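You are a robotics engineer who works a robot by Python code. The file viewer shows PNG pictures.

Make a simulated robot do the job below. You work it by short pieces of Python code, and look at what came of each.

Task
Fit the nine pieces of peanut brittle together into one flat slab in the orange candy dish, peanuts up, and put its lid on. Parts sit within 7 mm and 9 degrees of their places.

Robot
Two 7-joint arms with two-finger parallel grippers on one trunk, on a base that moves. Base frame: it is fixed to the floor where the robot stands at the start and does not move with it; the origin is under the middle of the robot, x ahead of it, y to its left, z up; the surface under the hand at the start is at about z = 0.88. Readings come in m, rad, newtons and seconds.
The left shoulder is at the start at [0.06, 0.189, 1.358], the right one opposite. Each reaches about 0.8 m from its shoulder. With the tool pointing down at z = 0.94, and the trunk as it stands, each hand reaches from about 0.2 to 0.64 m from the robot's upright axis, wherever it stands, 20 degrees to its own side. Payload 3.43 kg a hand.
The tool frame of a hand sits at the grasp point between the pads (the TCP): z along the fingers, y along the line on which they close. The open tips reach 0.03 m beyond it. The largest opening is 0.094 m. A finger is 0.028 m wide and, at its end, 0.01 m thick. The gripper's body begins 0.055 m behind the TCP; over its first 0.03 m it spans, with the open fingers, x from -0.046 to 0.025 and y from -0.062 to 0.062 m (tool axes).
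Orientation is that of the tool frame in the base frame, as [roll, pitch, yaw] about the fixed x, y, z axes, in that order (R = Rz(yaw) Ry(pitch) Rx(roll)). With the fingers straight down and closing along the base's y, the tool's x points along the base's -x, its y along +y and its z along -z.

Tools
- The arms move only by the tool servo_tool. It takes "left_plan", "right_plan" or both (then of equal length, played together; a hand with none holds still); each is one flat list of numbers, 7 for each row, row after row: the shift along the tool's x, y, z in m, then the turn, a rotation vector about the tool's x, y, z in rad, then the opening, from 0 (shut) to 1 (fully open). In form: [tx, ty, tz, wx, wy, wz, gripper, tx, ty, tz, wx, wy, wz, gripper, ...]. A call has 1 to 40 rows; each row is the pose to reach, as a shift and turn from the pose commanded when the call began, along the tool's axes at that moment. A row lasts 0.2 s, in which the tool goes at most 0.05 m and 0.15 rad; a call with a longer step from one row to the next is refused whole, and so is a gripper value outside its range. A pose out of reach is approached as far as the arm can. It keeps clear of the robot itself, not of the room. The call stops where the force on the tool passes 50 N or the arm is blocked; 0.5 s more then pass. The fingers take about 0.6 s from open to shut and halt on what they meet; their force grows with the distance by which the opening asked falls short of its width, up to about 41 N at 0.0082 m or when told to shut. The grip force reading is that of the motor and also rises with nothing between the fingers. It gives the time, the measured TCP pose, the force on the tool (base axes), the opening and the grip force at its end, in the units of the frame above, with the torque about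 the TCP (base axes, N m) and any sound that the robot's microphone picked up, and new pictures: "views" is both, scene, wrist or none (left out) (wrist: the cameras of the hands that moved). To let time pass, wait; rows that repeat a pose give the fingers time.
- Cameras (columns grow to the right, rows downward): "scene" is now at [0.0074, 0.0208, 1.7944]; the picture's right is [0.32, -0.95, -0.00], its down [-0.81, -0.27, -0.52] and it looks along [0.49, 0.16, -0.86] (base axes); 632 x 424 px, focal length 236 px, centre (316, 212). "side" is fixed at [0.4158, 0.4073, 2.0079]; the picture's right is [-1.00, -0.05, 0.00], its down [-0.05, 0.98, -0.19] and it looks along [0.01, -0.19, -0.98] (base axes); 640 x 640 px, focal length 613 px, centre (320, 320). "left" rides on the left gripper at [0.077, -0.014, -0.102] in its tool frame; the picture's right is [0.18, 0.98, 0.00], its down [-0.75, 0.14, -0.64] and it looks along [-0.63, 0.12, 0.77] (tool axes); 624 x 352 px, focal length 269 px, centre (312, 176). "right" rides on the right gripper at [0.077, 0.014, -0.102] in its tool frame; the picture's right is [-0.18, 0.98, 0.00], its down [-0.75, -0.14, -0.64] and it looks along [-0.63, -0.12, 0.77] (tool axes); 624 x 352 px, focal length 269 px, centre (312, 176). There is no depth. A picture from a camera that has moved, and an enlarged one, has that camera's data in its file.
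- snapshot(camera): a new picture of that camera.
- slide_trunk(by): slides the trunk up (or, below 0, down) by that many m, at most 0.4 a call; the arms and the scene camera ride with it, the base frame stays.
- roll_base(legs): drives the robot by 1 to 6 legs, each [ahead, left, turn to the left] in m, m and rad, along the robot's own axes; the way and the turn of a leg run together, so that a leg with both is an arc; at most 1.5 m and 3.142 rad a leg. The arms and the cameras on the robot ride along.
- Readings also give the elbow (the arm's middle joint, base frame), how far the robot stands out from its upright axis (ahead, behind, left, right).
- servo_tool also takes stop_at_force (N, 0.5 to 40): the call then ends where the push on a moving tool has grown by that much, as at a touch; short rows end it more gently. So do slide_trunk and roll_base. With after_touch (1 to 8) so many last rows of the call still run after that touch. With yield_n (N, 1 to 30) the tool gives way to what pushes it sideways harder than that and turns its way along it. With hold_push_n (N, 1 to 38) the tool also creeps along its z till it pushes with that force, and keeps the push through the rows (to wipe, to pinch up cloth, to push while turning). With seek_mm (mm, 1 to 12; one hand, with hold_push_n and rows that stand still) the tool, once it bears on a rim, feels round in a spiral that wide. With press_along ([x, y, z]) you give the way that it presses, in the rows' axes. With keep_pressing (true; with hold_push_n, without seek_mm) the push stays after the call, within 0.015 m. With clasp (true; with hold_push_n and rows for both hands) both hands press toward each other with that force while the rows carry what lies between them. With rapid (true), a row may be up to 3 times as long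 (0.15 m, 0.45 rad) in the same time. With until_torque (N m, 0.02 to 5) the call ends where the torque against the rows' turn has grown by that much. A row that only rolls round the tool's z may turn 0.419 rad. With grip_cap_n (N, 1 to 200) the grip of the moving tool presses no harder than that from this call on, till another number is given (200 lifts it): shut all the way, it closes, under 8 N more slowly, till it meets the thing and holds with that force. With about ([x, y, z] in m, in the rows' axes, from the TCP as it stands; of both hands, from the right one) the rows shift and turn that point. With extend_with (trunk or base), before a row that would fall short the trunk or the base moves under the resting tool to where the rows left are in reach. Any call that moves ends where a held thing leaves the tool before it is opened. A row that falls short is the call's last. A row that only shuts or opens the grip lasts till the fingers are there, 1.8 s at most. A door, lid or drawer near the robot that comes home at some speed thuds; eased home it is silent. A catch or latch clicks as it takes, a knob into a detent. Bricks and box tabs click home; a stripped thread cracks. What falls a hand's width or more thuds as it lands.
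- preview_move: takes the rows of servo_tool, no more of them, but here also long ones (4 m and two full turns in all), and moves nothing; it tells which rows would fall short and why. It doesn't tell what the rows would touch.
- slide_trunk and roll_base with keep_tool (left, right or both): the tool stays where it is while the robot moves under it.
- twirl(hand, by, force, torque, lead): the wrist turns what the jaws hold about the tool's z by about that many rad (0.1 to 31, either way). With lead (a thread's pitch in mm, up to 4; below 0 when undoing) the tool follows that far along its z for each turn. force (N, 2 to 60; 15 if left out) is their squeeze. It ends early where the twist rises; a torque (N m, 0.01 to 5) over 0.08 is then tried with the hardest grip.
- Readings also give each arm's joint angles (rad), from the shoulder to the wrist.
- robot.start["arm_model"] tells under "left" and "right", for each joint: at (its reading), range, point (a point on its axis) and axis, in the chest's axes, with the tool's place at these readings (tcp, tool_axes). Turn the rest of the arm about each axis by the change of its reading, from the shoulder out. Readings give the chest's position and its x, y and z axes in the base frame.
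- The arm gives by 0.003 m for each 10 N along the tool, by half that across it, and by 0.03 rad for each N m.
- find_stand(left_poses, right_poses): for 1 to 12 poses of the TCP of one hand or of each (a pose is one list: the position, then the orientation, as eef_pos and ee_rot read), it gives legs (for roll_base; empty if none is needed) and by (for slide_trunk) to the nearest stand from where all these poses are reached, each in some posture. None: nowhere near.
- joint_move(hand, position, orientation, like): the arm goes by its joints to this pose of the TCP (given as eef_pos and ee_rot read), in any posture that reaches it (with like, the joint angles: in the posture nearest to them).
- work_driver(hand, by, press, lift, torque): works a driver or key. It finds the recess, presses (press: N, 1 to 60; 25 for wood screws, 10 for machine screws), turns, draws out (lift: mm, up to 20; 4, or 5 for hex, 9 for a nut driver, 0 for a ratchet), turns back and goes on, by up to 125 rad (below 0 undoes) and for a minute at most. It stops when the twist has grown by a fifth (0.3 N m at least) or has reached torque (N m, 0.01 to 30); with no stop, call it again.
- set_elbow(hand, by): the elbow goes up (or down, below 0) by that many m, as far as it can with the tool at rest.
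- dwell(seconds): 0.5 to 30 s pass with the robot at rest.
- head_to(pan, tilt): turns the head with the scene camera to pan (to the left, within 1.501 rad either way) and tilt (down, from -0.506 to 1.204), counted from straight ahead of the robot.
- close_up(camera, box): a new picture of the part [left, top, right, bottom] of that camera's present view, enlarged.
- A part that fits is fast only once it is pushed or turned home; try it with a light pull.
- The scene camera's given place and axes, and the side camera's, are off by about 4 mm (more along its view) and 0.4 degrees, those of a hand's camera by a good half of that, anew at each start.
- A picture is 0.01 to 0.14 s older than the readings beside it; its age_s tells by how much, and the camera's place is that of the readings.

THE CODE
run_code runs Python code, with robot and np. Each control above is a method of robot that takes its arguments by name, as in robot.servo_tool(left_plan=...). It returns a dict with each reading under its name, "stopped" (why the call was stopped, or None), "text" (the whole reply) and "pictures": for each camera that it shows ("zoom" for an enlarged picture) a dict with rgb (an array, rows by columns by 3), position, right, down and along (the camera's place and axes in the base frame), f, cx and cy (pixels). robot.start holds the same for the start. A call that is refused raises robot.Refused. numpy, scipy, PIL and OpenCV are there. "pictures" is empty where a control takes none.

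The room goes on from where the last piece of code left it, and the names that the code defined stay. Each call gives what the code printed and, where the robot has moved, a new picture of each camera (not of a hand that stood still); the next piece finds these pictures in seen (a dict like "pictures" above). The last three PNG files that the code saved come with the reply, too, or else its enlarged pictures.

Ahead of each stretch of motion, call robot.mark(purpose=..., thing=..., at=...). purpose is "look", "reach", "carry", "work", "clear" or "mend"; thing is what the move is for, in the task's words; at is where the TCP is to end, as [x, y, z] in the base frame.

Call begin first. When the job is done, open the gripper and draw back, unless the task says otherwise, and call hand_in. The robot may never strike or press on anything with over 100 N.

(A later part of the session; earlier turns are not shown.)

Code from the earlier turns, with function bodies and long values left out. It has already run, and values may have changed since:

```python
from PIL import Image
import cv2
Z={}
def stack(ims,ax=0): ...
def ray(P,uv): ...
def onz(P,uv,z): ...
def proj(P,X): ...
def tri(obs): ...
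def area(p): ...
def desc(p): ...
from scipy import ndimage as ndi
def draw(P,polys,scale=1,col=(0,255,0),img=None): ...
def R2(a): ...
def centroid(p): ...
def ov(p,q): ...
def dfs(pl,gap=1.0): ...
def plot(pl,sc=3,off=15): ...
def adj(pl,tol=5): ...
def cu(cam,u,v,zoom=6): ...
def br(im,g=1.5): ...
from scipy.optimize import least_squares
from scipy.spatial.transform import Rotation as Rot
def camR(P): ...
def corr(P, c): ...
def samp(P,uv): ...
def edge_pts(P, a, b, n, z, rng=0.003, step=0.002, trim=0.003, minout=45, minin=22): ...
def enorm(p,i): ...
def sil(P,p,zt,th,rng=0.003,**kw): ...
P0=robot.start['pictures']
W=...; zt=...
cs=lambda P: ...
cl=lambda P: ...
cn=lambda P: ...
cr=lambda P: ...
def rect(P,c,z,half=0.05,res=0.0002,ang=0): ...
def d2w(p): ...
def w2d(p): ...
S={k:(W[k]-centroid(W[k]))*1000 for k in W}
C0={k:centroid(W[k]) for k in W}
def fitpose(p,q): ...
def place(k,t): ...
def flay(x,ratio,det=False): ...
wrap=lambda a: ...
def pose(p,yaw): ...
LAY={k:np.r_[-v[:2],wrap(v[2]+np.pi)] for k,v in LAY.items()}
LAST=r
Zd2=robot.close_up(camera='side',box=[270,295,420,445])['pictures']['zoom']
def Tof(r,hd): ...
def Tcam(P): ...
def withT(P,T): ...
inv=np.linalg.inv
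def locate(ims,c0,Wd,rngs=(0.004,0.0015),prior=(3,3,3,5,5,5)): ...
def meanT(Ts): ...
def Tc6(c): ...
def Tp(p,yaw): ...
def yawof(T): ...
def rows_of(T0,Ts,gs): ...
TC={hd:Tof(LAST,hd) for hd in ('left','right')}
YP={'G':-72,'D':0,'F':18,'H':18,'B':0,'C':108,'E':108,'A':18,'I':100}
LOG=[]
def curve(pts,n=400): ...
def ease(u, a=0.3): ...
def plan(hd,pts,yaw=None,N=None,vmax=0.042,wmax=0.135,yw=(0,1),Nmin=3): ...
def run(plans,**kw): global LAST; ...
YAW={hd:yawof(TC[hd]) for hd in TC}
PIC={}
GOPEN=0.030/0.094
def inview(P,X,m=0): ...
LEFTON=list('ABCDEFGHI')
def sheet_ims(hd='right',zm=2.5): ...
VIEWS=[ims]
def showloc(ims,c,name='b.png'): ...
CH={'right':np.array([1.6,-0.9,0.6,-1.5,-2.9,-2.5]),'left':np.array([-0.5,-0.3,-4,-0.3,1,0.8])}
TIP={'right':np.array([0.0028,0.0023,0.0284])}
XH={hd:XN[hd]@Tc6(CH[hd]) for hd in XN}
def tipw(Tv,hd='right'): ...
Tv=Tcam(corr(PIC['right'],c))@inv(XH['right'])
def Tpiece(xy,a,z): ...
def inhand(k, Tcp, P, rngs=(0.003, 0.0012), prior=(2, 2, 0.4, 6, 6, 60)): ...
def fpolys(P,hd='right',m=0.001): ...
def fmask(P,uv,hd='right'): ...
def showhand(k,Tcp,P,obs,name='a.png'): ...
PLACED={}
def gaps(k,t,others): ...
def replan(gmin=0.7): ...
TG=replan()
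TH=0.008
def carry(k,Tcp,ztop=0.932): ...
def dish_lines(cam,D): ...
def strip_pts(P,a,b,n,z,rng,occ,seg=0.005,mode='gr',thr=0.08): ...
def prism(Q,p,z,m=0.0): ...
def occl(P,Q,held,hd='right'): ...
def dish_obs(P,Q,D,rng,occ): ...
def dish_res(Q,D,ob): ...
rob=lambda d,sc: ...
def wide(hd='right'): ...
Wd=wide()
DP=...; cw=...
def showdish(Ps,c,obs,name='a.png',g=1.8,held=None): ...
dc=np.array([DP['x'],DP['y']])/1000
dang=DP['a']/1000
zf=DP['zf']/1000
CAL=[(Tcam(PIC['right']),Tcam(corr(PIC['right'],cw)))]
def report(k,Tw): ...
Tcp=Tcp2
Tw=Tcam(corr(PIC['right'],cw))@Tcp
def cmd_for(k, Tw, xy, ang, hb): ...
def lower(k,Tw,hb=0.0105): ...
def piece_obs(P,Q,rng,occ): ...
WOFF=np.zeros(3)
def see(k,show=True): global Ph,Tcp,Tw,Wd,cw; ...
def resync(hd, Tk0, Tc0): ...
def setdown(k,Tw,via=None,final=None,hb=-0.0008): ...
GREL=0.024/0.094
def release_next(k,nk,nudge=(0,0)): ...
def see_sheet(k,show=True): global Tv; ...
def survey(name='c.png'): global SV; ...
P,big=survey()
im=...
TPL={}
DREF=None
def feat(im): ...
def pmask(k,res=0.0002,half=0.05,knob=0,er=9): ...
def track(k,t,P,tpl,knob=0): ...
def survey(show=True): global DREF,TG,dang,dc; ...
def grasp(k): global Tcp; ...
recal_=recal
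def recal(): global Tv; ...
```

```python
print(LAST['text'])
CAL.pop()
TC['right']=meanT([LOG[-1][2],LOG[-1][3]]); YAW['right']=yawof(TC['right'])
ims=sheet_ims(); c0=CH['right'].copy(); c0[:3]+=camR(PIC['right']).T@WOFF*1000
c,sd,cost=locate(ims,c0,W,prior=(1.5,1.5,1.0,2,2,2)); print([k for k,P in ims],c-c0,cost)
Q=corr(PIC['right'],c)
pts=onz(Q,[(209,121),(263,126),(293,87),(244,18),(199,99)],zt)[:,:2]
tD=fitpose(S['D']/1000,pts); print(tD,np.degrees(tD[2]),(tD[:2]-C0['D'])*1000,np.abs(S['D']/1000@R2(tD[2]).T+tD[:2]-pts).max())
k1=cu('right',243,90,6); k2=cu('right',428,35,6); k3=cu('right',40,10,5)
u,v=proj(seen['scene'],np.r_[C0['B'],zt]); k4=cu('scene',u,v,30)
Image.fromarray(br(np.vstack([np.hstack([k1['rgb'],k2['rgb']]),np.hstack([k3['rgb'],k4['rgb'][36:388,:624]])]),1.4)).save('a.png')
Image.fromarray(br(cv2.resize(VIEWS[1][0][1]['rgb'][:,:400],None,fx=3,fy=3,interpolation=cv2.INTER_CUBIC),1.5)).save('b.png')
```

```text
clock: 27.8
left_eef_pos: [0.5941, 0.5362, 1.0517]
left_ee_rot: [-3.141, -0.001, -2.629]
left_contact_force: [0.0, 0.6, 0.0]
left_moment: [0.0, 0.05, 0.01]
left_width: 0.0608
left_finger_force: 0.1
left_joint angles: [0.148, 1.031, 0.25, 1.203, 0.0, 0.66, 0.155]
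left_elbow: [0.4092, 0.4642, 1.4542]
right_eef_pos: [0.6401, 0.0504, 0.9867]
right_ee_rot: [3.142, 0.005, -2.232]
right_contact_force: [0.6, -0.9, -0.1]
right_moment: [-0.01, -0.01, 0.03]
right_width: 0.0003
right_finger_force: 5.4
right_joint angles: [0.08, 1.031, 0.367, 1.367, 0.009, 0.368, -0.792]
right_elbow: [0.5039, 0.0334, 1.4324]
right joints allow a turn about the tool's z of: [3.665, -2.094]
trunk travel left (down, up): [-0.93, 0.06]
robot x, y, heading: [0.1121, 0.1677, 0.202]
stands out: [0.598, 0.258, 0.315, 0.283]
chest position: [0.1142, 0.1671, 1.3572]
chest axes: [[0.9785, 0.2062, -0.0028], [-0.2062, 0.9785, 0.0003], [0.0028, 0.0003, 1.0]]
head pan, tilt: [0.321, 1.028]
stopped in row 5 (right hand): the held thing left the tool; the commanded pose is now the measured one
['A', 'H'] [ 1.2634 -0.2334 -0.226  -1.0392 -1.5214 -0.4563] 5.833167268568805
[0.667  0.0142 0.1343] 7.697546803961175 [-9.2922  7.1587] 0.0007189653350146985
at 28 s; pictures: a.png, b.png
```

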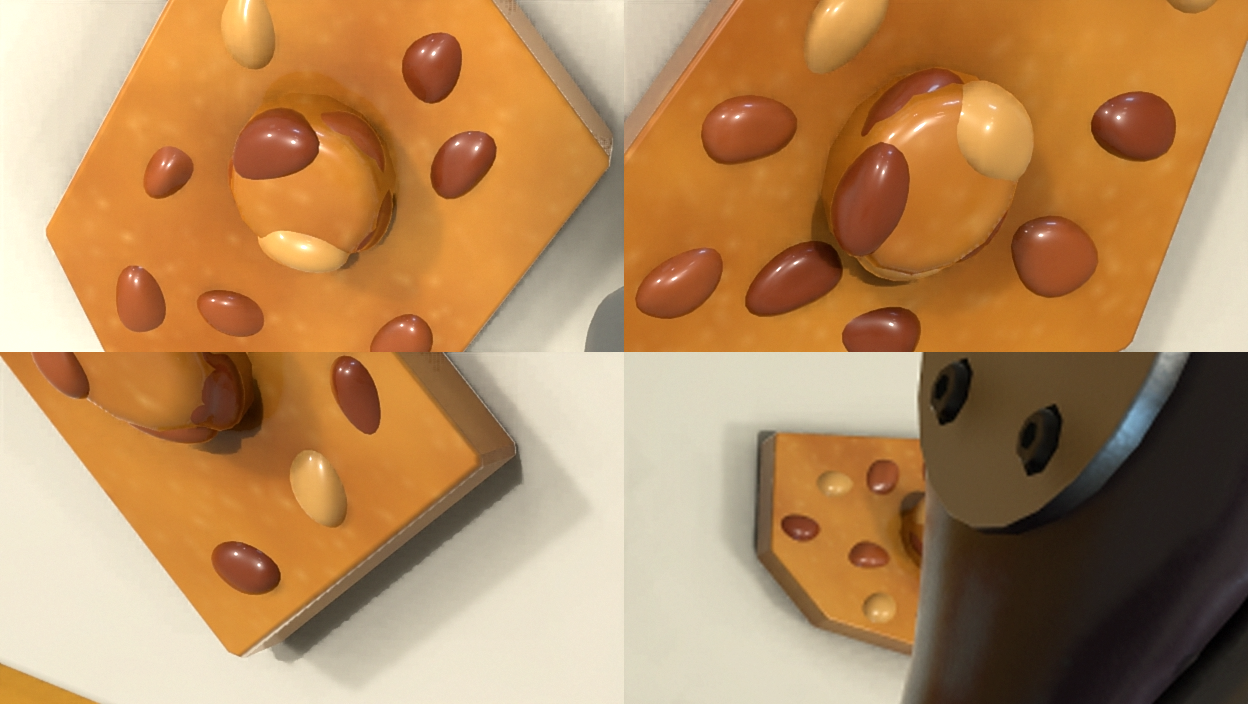

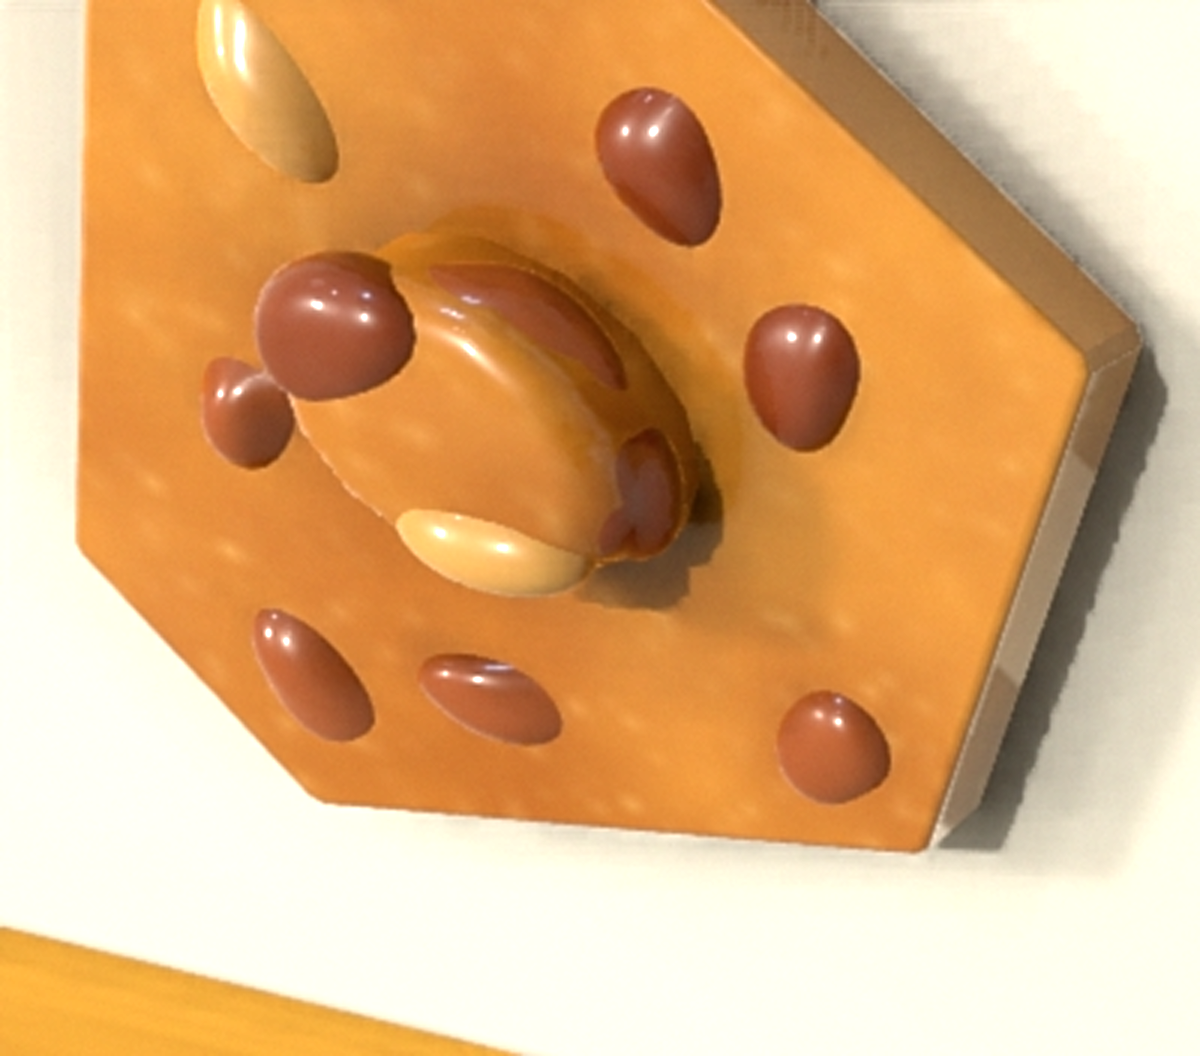

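```python
TPL0={k:feat(rect(cs(Z[k]),C0[k],zt+0.0005,0.05,0.0002,0)) for k in S}
A0={k:0.0 for k in S}
P=cu('right',243,80,2.5)
T,x,sd,obs=inhand('D',inv(Tcam(Q))@Tpiece(tD[:2],tD[2],zt),P,prior=(2,2,0.1,1,1,60)); T=Tcam(Q)@T
C0['D']=T[:2,3].copy(); A0['D']=np.arctan2(T[1,0],T[0,0]); W['D']=S['D']/1000@R2(A0['D']).T+C0['D']; LEFTON.append('D'); print(C0['D'],A0['D'])
yg=np.radians(62)
tgt=np.r_[C0['D'],zt+0.02]-WOFF-Tp([0,0,0],yg)[:3,:3]@TIP['right']
robot.mark(purpose='mend',thing='second piece of peanut brittle, which slipped back onto the board',at=[float(tgt[0]),float(tgt[1]),0.931])
Ts=plan('right',[[*tgt[:2],0.98],tgt],yg,N=5)
r=run({'right':(Ts,[GOPEN]*5)}); see_sheet('D')
def touch(k):
    delta=np.r_[C0[k],zt]-tipw(Tv); p0=TC['right'][:3,3]; tgt=p0+delta; y=YAW['right']
    Ts=[Tp([*(p0[:2]+delta[:2]*a),tgt[2]+h],y) for a,h in ((0.8,-delta[2]*0.75),(1,-delta[2]*0.4),(1,0.003),(1,0.0015),(1,0.0003),(1,-0.0007),(1,-0.0016),(1,-0.0025))]
    Tk0,Tc0=LOG[-1][3],TC['right'].copy()
    r=run({'right':(Ts,[GOPEN]*len(Ts))},stop_at_force=3)
    if r['stopped']: resync('right',Tk0,Tc0)
    see_sheet(k,False); return r
e=(tipw(Tv)-np.r_[C0['D'],zt])*1000
if np.hypot(*e[:2])<5: r=touch('D')
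```

```text
[0.6676 0.0141] 0.1389131493409478
right 5 rows; stopped: None | pos [0.6719, 0.0151, 0.9497] read-cmd [-0.5  1.4 -0.8 -1.5  1.5 -0.5] cam-cmd [-1.3  0.2 -0.2 -1.4 -1.4 -1. ] F [-0.2, -0.5, -0.1] w 0.0298 0.0 chest z 1.3572
["right joints allow a turn about the tool's z of: [4.014, -1.92]"]
['A', 'E', 'H', 'D'] [-0.43  0.28  0.02 -0.96  2.27 -0.18] 19.0 tip-knob [-0.97  0.38 20.07] vis-cmd [-5.15 -0.73  2.3 ]
right 8 rows; stopped: None | pos [0.6721, 0.0149, 0.9294] read-cmd [-1.3  1.6  1.5 -0.6  1.  -0.5] cam-cmd [-1.  -0.1  2.3  0.6 -0.4 -2.2] F [-0.5, 0.0, 2.2] w 0.0298 0.3 chest z 1.3573
["right joints allow a turn about the tool's z of: [4.014, -1.92]"]
['A', 'E', 'H', 'D'] [-0.12  0.45  0.4  -1.05  2.15 -2.13] 13.3 tip-knob [ 0.32  0.25 -0.23] vis-cmd [-4.83 -0.52  4.57]
at 31 s; pictures: scene, right, side, b.png
```

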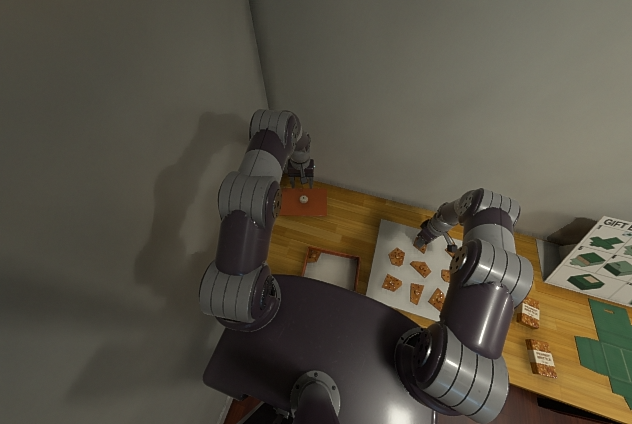

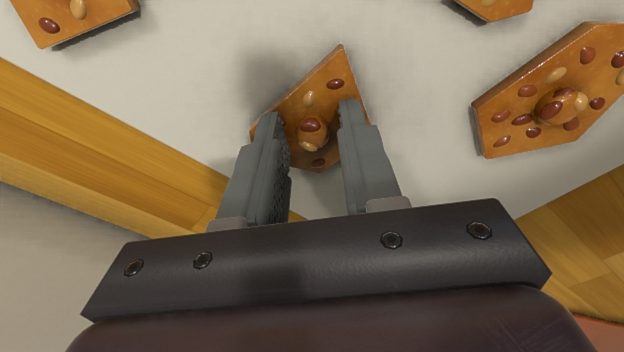

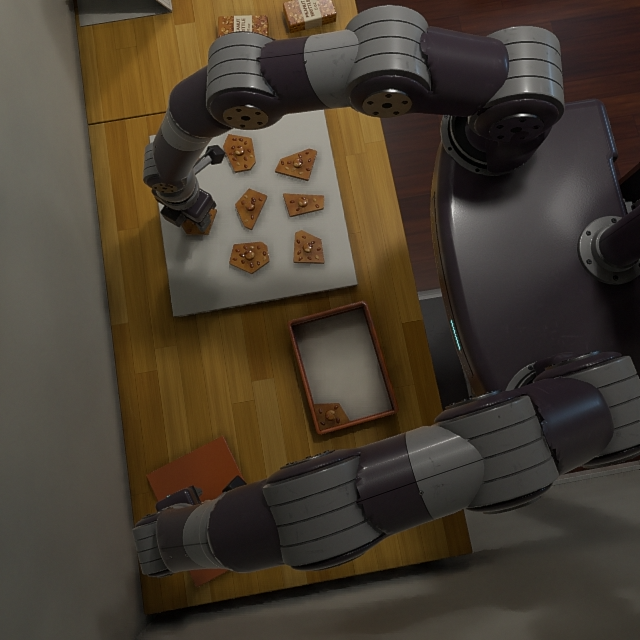

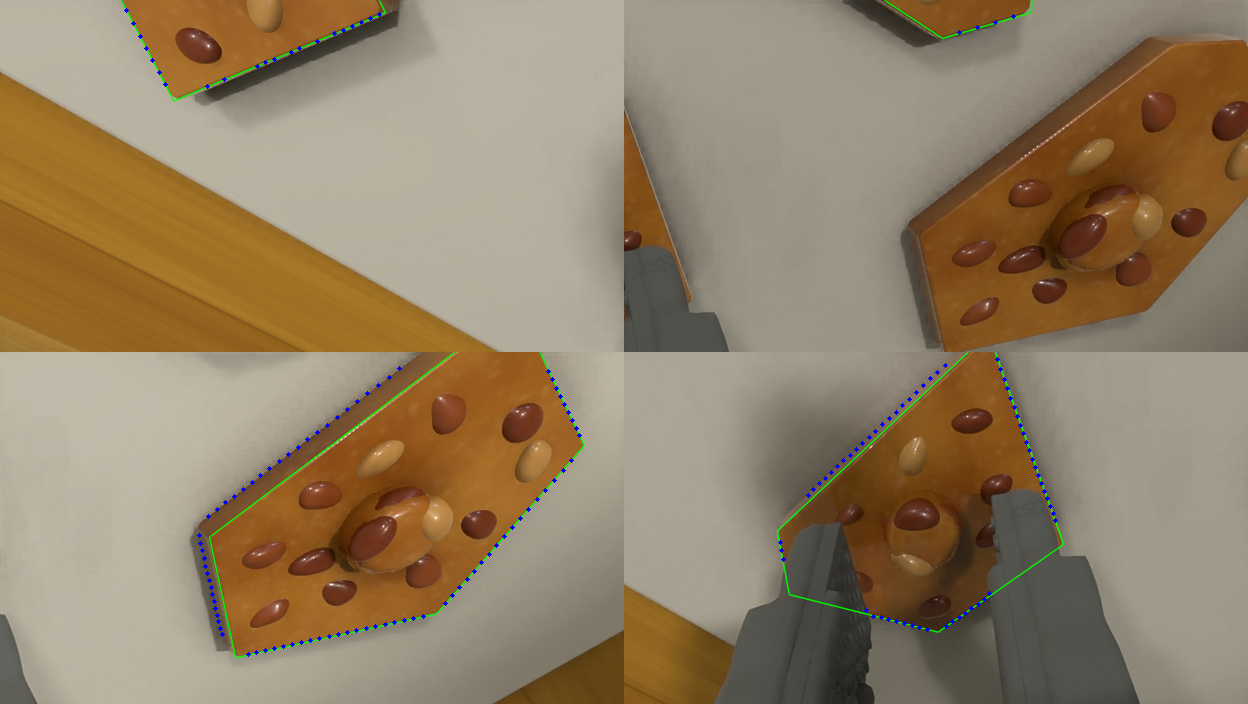

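```python
def close(k,cap=15):
    global Tcp,Ph0
    r=run({'right':([TC['right'].copy()],[0.0])},grip_cap_n=cap)
    Ph0=cu('right',310,118,2.2)
    Tcp,x,sd,obs=inhand(k,inv(Tv@XH['right'])@Tpiece(C0[k],A0[k],zt),Ph0,prior=(2,2,0.3,1.5,1.5,60)); print('moved by the grip',x.round(2),sd.round(2)); showhand(k,Tcp,Ph0,obs,'b.png')
    return 0.014<r['right_width']<0.019
close('D')
Ts=plan('right',[TC['right'][:3,3]+[0,0,0.007]],N=2); r=run({'right':(Ts,[0.0]*2)})
Ph=cu('right',310,118,2.2)
T2,x,sd,obs=inhand('D',Tcp,Ph,prior=(2,2,2,30,30,60)); print(x.round(2),sd.round(2)); showhand('D',T2,Ph,obs,'a.png')
T2,x,sd,obs=inhand('D',Tcp,Ph0,prior=(2,2,2,30,30,60)); print(x.round(2),sd.round(2))
```

```text
right 1 rows; stopped: None | pos [0.6724, 0.0149, 0.9294] read-cmd [-1.   1.6  1.5 -0.6  1.  -0.5] cam-cmd [-0.8  0.   2.3  1.  -0.3 -1.4] F [0.3, -1.0, 3.5] w 0.017 11.8 chest z 1.3573
["right joints allow a turn about the tool's z of: [4.014, -1.92]"]
moved by the grip [ 0.24  0.17 -0.39 -0.28  0.24  1.7 ] [0.1  0.1  0.2  1.49 1.49 3.78]
right 2 rows; stopped: None | pos [0.6711, 0.0134, 0.9353] read-cmd [-2.3  0.1  0.4 -0.6  1.  -0.5] cam-cmd [-1.3 -0.6 -0.8 -0.5  0.1 -0.6] F [0.5, 0.6, 0.0] w 0.017 12.0 chest z 1.3572
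["right joints allow a turn about the tool's z of: [4.014, -1.92]"]
[ 0.04  0.08 -0.2  -4.48 -1.4   0.3 ] [ 0.16  0.16  0.55 15.84 20.56  4.69]
[ 0.08  0.09 -0.2  -4.96  0.39 -0.28] [ 0.16  0.17  0.56 15.89 20.6   4.69]
at 34 s; pictures: scene, right, side, b.png, a.png
```

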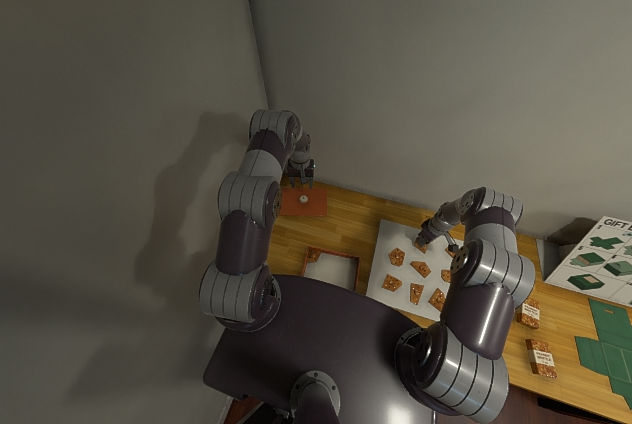

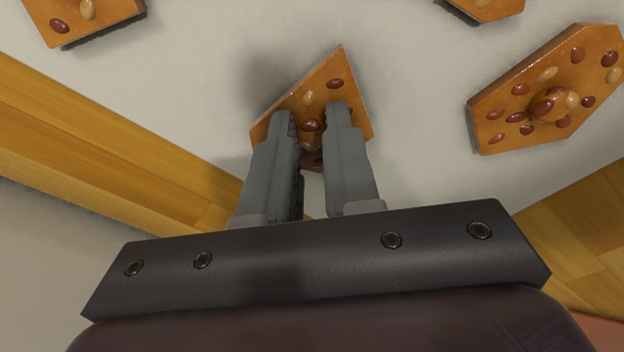

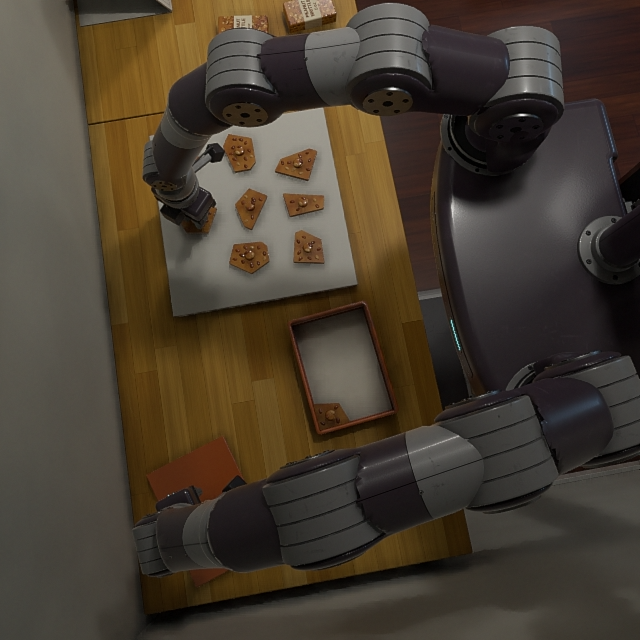

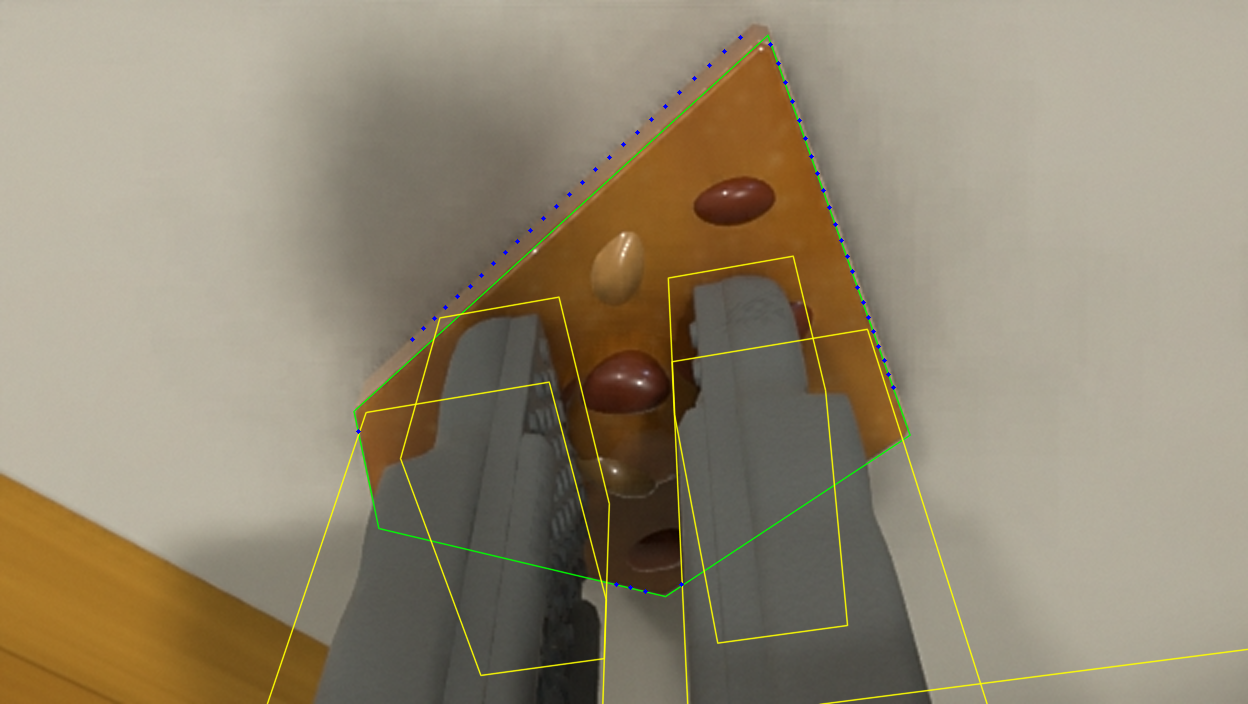

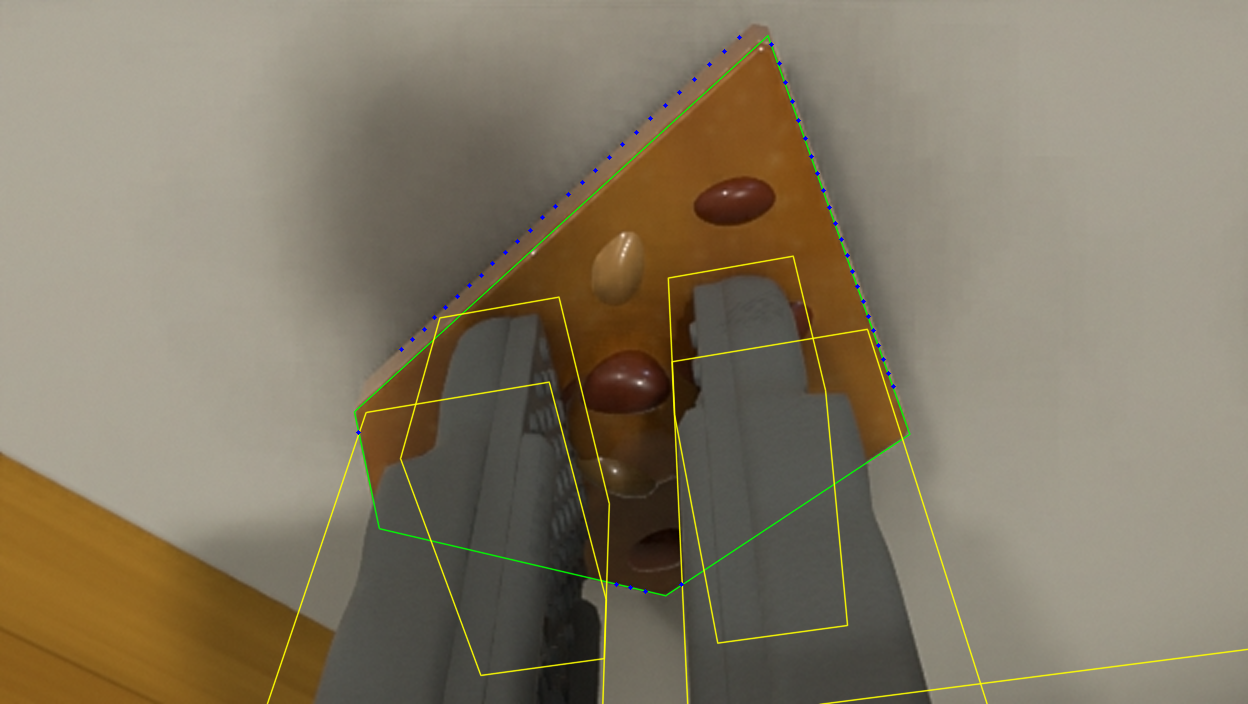

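```python
def carry(k,Tcp,ztop=0.928):
    Ttp=XH['right']@Tcp; Tw=TC['right']@Ttp
    t,o,_=TG[k]; turn=wrap(LAY[k][2]+dang); turn+=wrap(t[2]+dang-np.arctan2(Tw[1,0],Tw[0,0])-turn); yp=YAW['right']+turn
    want=np.r_[d2w((t[:2]+o)/1000),ztop]-WOFF
    tgt=want-(Tp([0,0,0],yp)@Ttp)[:3,3]; p0=TC['right'][:3,3]; y0=YAW['right']
    u=(tgt-p0)[:2]; u/=np.linalg.norm(u)
    Ts=plan('right',[[*p0[:2],0.962],[*(p0[:2]+0.03*u),0.973],[*(tgt[:2]-0.04*u),0.973],[*tgt[:2],0.968],tgt],yp,yw=(0.1,0.95),vmax=0.033)
    gs=[0.0]*len(Ts)
    pv=robot.preview_move(right_plan=rows_of(TC['right'],Ts,gs))['text']
    if not pv.startswith('every'): print(pv); return None
    robot.mark(purpose='carry',thing='piece of peanut brittle to its place in the candy dish',at=[float(tgt[0]),float(tgt[1]),0.925])
    if k in LEFTON: LEFTON.remove(k)
    r=run({'right':(Ts,gs)})
    if r['stopped']:
        TC['right']=meanT([LOG[-1][2],LOG[-1][3]]); YAW['right']=y0+wrap(yawof(TC['right'])-y0); return None
    return r
def slip(k,P):
    # shift of the held piece's top between the picture at the grip and now (mm)
    A,B=[feat(rect(withT(p,inv(Tcp)),np.zeros(2),0,0.05,0.0002)) for p in (Ph0,P)]
    m=pmask(k,er=6); ii,jj=np.nonzero(m); xy=np.c_[50-(ii+.5)*.2,50-(jj+.5)*.2]
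    M=np.zeros(P['rgb'].shape[:2],np.uint8)
    for h in fpolys(P): cv2.fillConvexPoly(M,np.round(h).astype(np.int32),1)
    uv=np.clip(proj(withT(P,inv(Tcp)),np.c_[xy/1000,np.zeros(len(xy))]).astype(int),0,[623,351]); ok=M[uv[:,1],uv[:,0]]==0
    ii,jj,xy=ii[ok],jj[ok],xy[ok]; m[:]=False; m[ii,jj]=True
    hp=lambda A:A-ndi.gaussian_filter(A*m,15)/np.maximum(ndi.gaussian_filter(m*1.0,15),1e-3)
    A=hp(A)[ii,jj]; B=hp(B)
    def f(x):
        q=xy@R2(x[2]/30).T+x[:2]; return np.r_[ndi.map_coordinates(B,[(50-q[:,0])/.2-.5,(50-q[:,1])/.2-.5],order=1)-A]
    x=least_squares(f,np.full(3,1e-3),loss='soft_l1',f_scale=0.05).x
    return np.r_[x[:2],np.degrees(x[2]/30)].round(2)
def see(k):
    global Tw,cw,Wd,Ph
    Ph=cu('right',310,118,2.2); print('slip in hand',slip(k,Ph))
    Wd=wide(); occs=[occl(P,None,(k,Tcp)) for P in Wd]
    c0=CH['right'].copy(); c0[:3]+=camR(Wd[0]).T@WOFF*1000; cw=c0.copy()
    for rng in (0.003,0.0015,0.001):
        obW=[dish_obs(P,corr(P,cw),DP,rng,o) for P,o in zip(Wd,occs)]; obP=[piece_obs(P,corr(P,cw),rng,o) for P,o in zip(Wd,occs)]
        def f(x,det=False):
            r=[]
            for P,ob,op in zip(Wd,obW,obP):
                Q=corr(P,x); r+=dish_res(Q,DP,ob); r+=[(onz(Q,uv,z)[:,:2]-a)@n*1000 for key,a,n,z,uv in op]
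            if det: return r
            return np.concatenate([rob(d,0.3 if rng<0.002 else 1.5)/0.15*np.sqrt(2/max(len(d),5)) for d in r]+[(x-c0)/[1.2,1.2,0.8,2,2,2]])
        s=least_squares(f,cw); cw=s.x
    allob=[ob+[(o[0],o[4]) for o in op] for ob,op in zip(obW,obP)]
    print('cam',(cw-c0).round(2),' '.join(f'{key[0]}{key[1]}:{len(d)}:{np.median(d):.2f}' for (key,uv),d in zip(sum(allob,[]),f(s.x,True))))
    Tw=Tcam(corr(Wd[0],cw))@Tcp
    J=np.array([((Tcam(corr(Wd[0],cw+e))@Tcp)[:3,3]-Tw[:3,3])*1000 for e in np.eye(6)]).T
    print('sd',np.sqrt(np.diag(J@inv(s.jac.T@s.jac)@J.T)).round(2),'vis-cmd',((Tw-TC['right']@XH['right']@Tcp)[:3,3]*1000).round(2))
    CAL.append((Tcam(Wd[0]),Tcam(corr(Wd[0],cw))))
    showdish(Wd,cw,allob)
    im=np.array(Image.open('a.png')); Q=corr(Ph,cw)
    o=draw(dict(Ph,rgb=br(Ph['rgb'],1.8)),[proj(withT(Ph,inv(Tcp)),np.c_[S[k]/1000,np.zeros(len(S[k]))])])
    im[352:,624:]=o; Image.fromarray(cv2.resize(im,None,fx=1.3,fy=1.3,interpolation=cv2.INTER_CUBIC)).save('a.png')
    return report(k,Tw)
if carry('D',Tcp): t=see('D')
```

```text
right 20 rows; stopped: None | pos [0.353, 0.339, 0.956] read-cmd [-2.  -0.3  0.1  0.3  4.   2. ] cam-cmd [-2.6 -0.5  0.2 -0.5  4.   1.6] F [-1.1, 0.1, -0.2] w 0.017 12.0 chest z 1.3585
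["right joints allow a turn about the tool's z of: [1.92, -4.014]"]
slip in hand [ 0.11 -0.06  0.  ]
cam [-0.69  1.99  0.74  0.06  2.01  0.55] liner2:32:0.05 liner3:10:-0.20 out3:4:-0.30 liner1:8:-0.17 out1:6:-0.03 liner0:2:0.19 out1:8:-0.02 liner3:4:-0.07
sd [0.14 0.11 0.24] vis-cmd [-4.9  -2.23  3.09]
D off target [-2.16 -3.14] deg 0.14 insertion offset [-1.1 -2.3] bottom over floor 31.35 tilt [ 0.35 -0.07]
   gaps {'wy': [3.8, 4.0], 'G': [4.2, 4.6]}
at 38 s; pictures: scene, right, side, a.png
```

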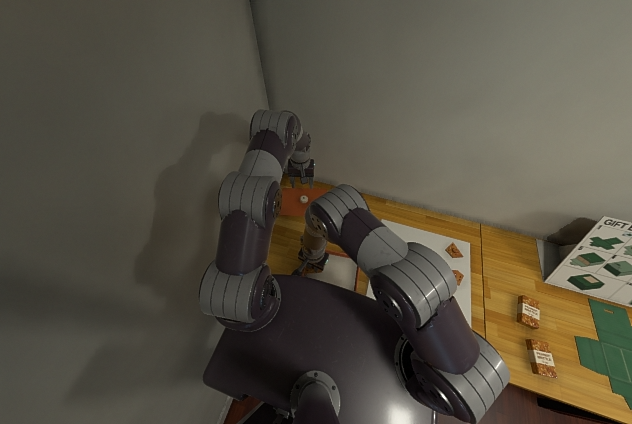

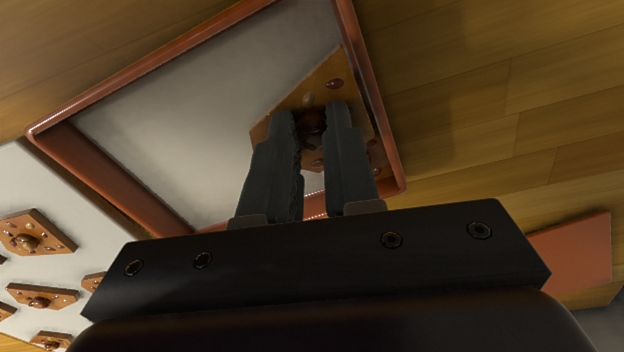

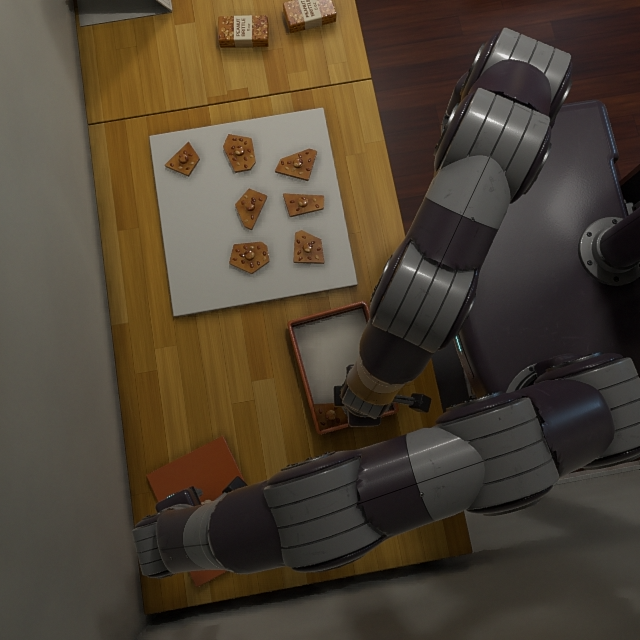

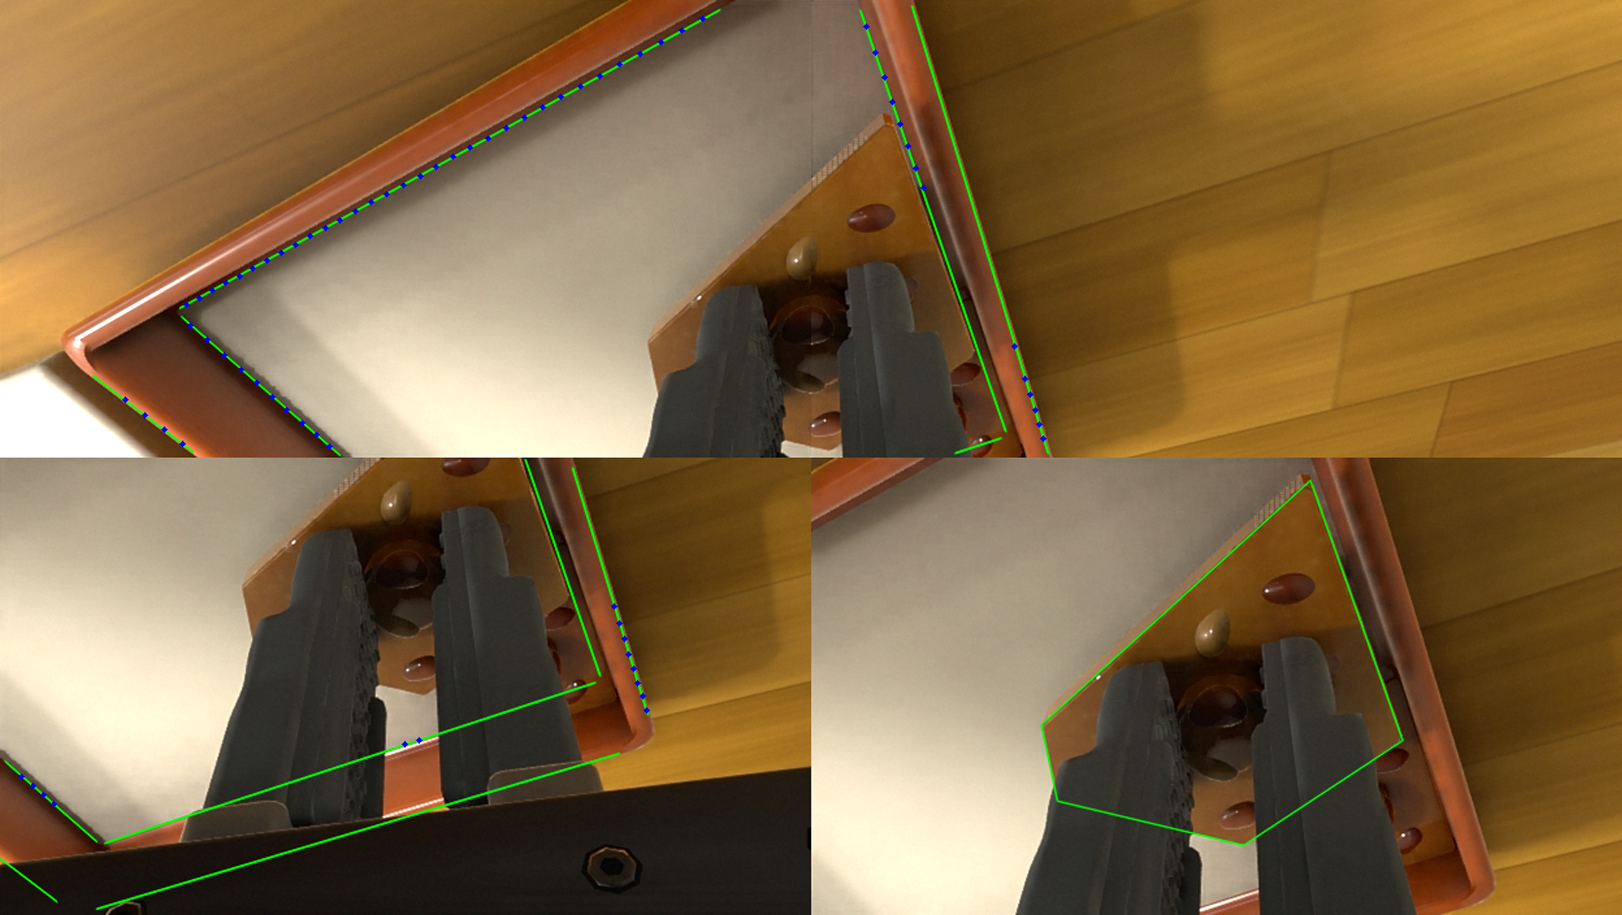

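```python
def lower(k,Tw,hb=0.0105,xy=None):
    t,o,_=TG[k]; p,y=cmd_for(k,Tw,t[:2]+o if xy is None else xy,t[2],hb); p0=TC['right'][:3,3]; y0=YAW['right']
    Ts=[Tp([*(p0+(p-p0)*a)[:2],p0[2]+(p[2]-p0[2])*b],y0+(y-y0)*a) for a,b in ((0.7,0.1),(1,0.3),(1,0.6),(1,0.88),(1,1))]
    Tk0,Tc0=LOG[-1][3],TC['right'].copy()
    r=run({'right':(Ts,[0.0]*5)},stop_at_force=3.5)
    if r['stopped']: resync('right',Tk0,Tc0)
    return r
def setdown(k,Tw,via=None,final=None,hb=-0.0008):
    t,o,_=TG[k]; fin=t[:2] if final is None else final; h0=Tw[2,3]-TH-zf
    cur=w2d(Tw[:3,3])*1000
    if h0>0.007:
        via=t[:2]+o if via is None else via
        st=((via,h0-0.001),(via,0.006),((via+fin)/2,0.003),(fin,0.001),(fin,hb))
    else: st=(((cur+fin)/2,h0*0.7),(fin,min(0.001,h0*0.4)),(fin,hb))
    Ts=[Tp(*cmd_for(k,Tw,xy,t[2],h)) for xy,h in st]
    Tk0,Tc0=LOG[-1][3],TC['right'].copy()
    r=run({'right':(Ts,[0.0]*len(Ts))},stop_at_force=5)
    if r['stopped']: resync('right',Tk0,Tc0)
    return r
r=lower('D',Tw,0.003); t=see('D')
if not r['stopped']: r=setdown('D',Tw); t=see('D')
```

```text
right 5 rows; stopped: None | pos [0.3528, 0.3415, 0.927] read-cmd [-3.   1.1 -0.6  0.3  4.   4.5] cam-cmd [-1.4  0.9  0.1 -0.3  2.9  3.1] F [-0.3, 0.2, 0.1] w 0.017 12.6 chest z 1.3585
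["right joints allow a turn about the tool's z of: [1.92, -4.014]"]
slip in hand [0.06 0.03 0.01]
cam [-1.22  0.56 -0.43 -0.32  0.01 -1.81] liner2:33:0.01 liner3:5:0.01 liner1:2:-0.22 out1:1:-0.07 out1:4:-0.05
sd [0.14 0.11 0.33] vis-cmd [-5.59 -1.51  3.04]
D off target [-1.52 -1.4 ] deg 0.12 insertion offset [-1.1 -2.3] bottom over floor 2.96 tilt [0.28 0.1 ]
   gaps {'wy': [2.1, 2.2], 'G': [3.1, 3.5]}
right 3 rows; stopped: None | pos [0.3543, 0.3428, 0.9246] read-cmd [-2.5  0.5  0.8  0.3  4.   6.5] cam-cmd [-1.1  0.7  0.4 -0.2  3.1  4.3] F [-0.3, 0.1, 2.4] w 0.017 12.3 chest z 1.3586
["right joints allow a turn about the tool's z of: [1.92, -4.014]"]
slip in hand [ 0.1  -0.08 -0.01]
cam [-1.04  0.57 -0.3  -0.39  0.47 -2.09] liner2:33:0.02 liner3:4:0.00 liner1:2:-0.28 out1:1:-0.08 out1:4:-0.06
sd [0.14 0.12 0.34] vis-cmd [-5.2  -1.45  3.29]
D off target [ 0.38 -0.06] deg 0.09 insertion offset [-1.1 -2.3] bottom over floor -0.55 tilt [0.29 0.08]
   gaps {'wy': [0.7, 0.9], 'G': [0.9, 1.3]}
at 41 s; pictures: scene, right, side, a.png
```

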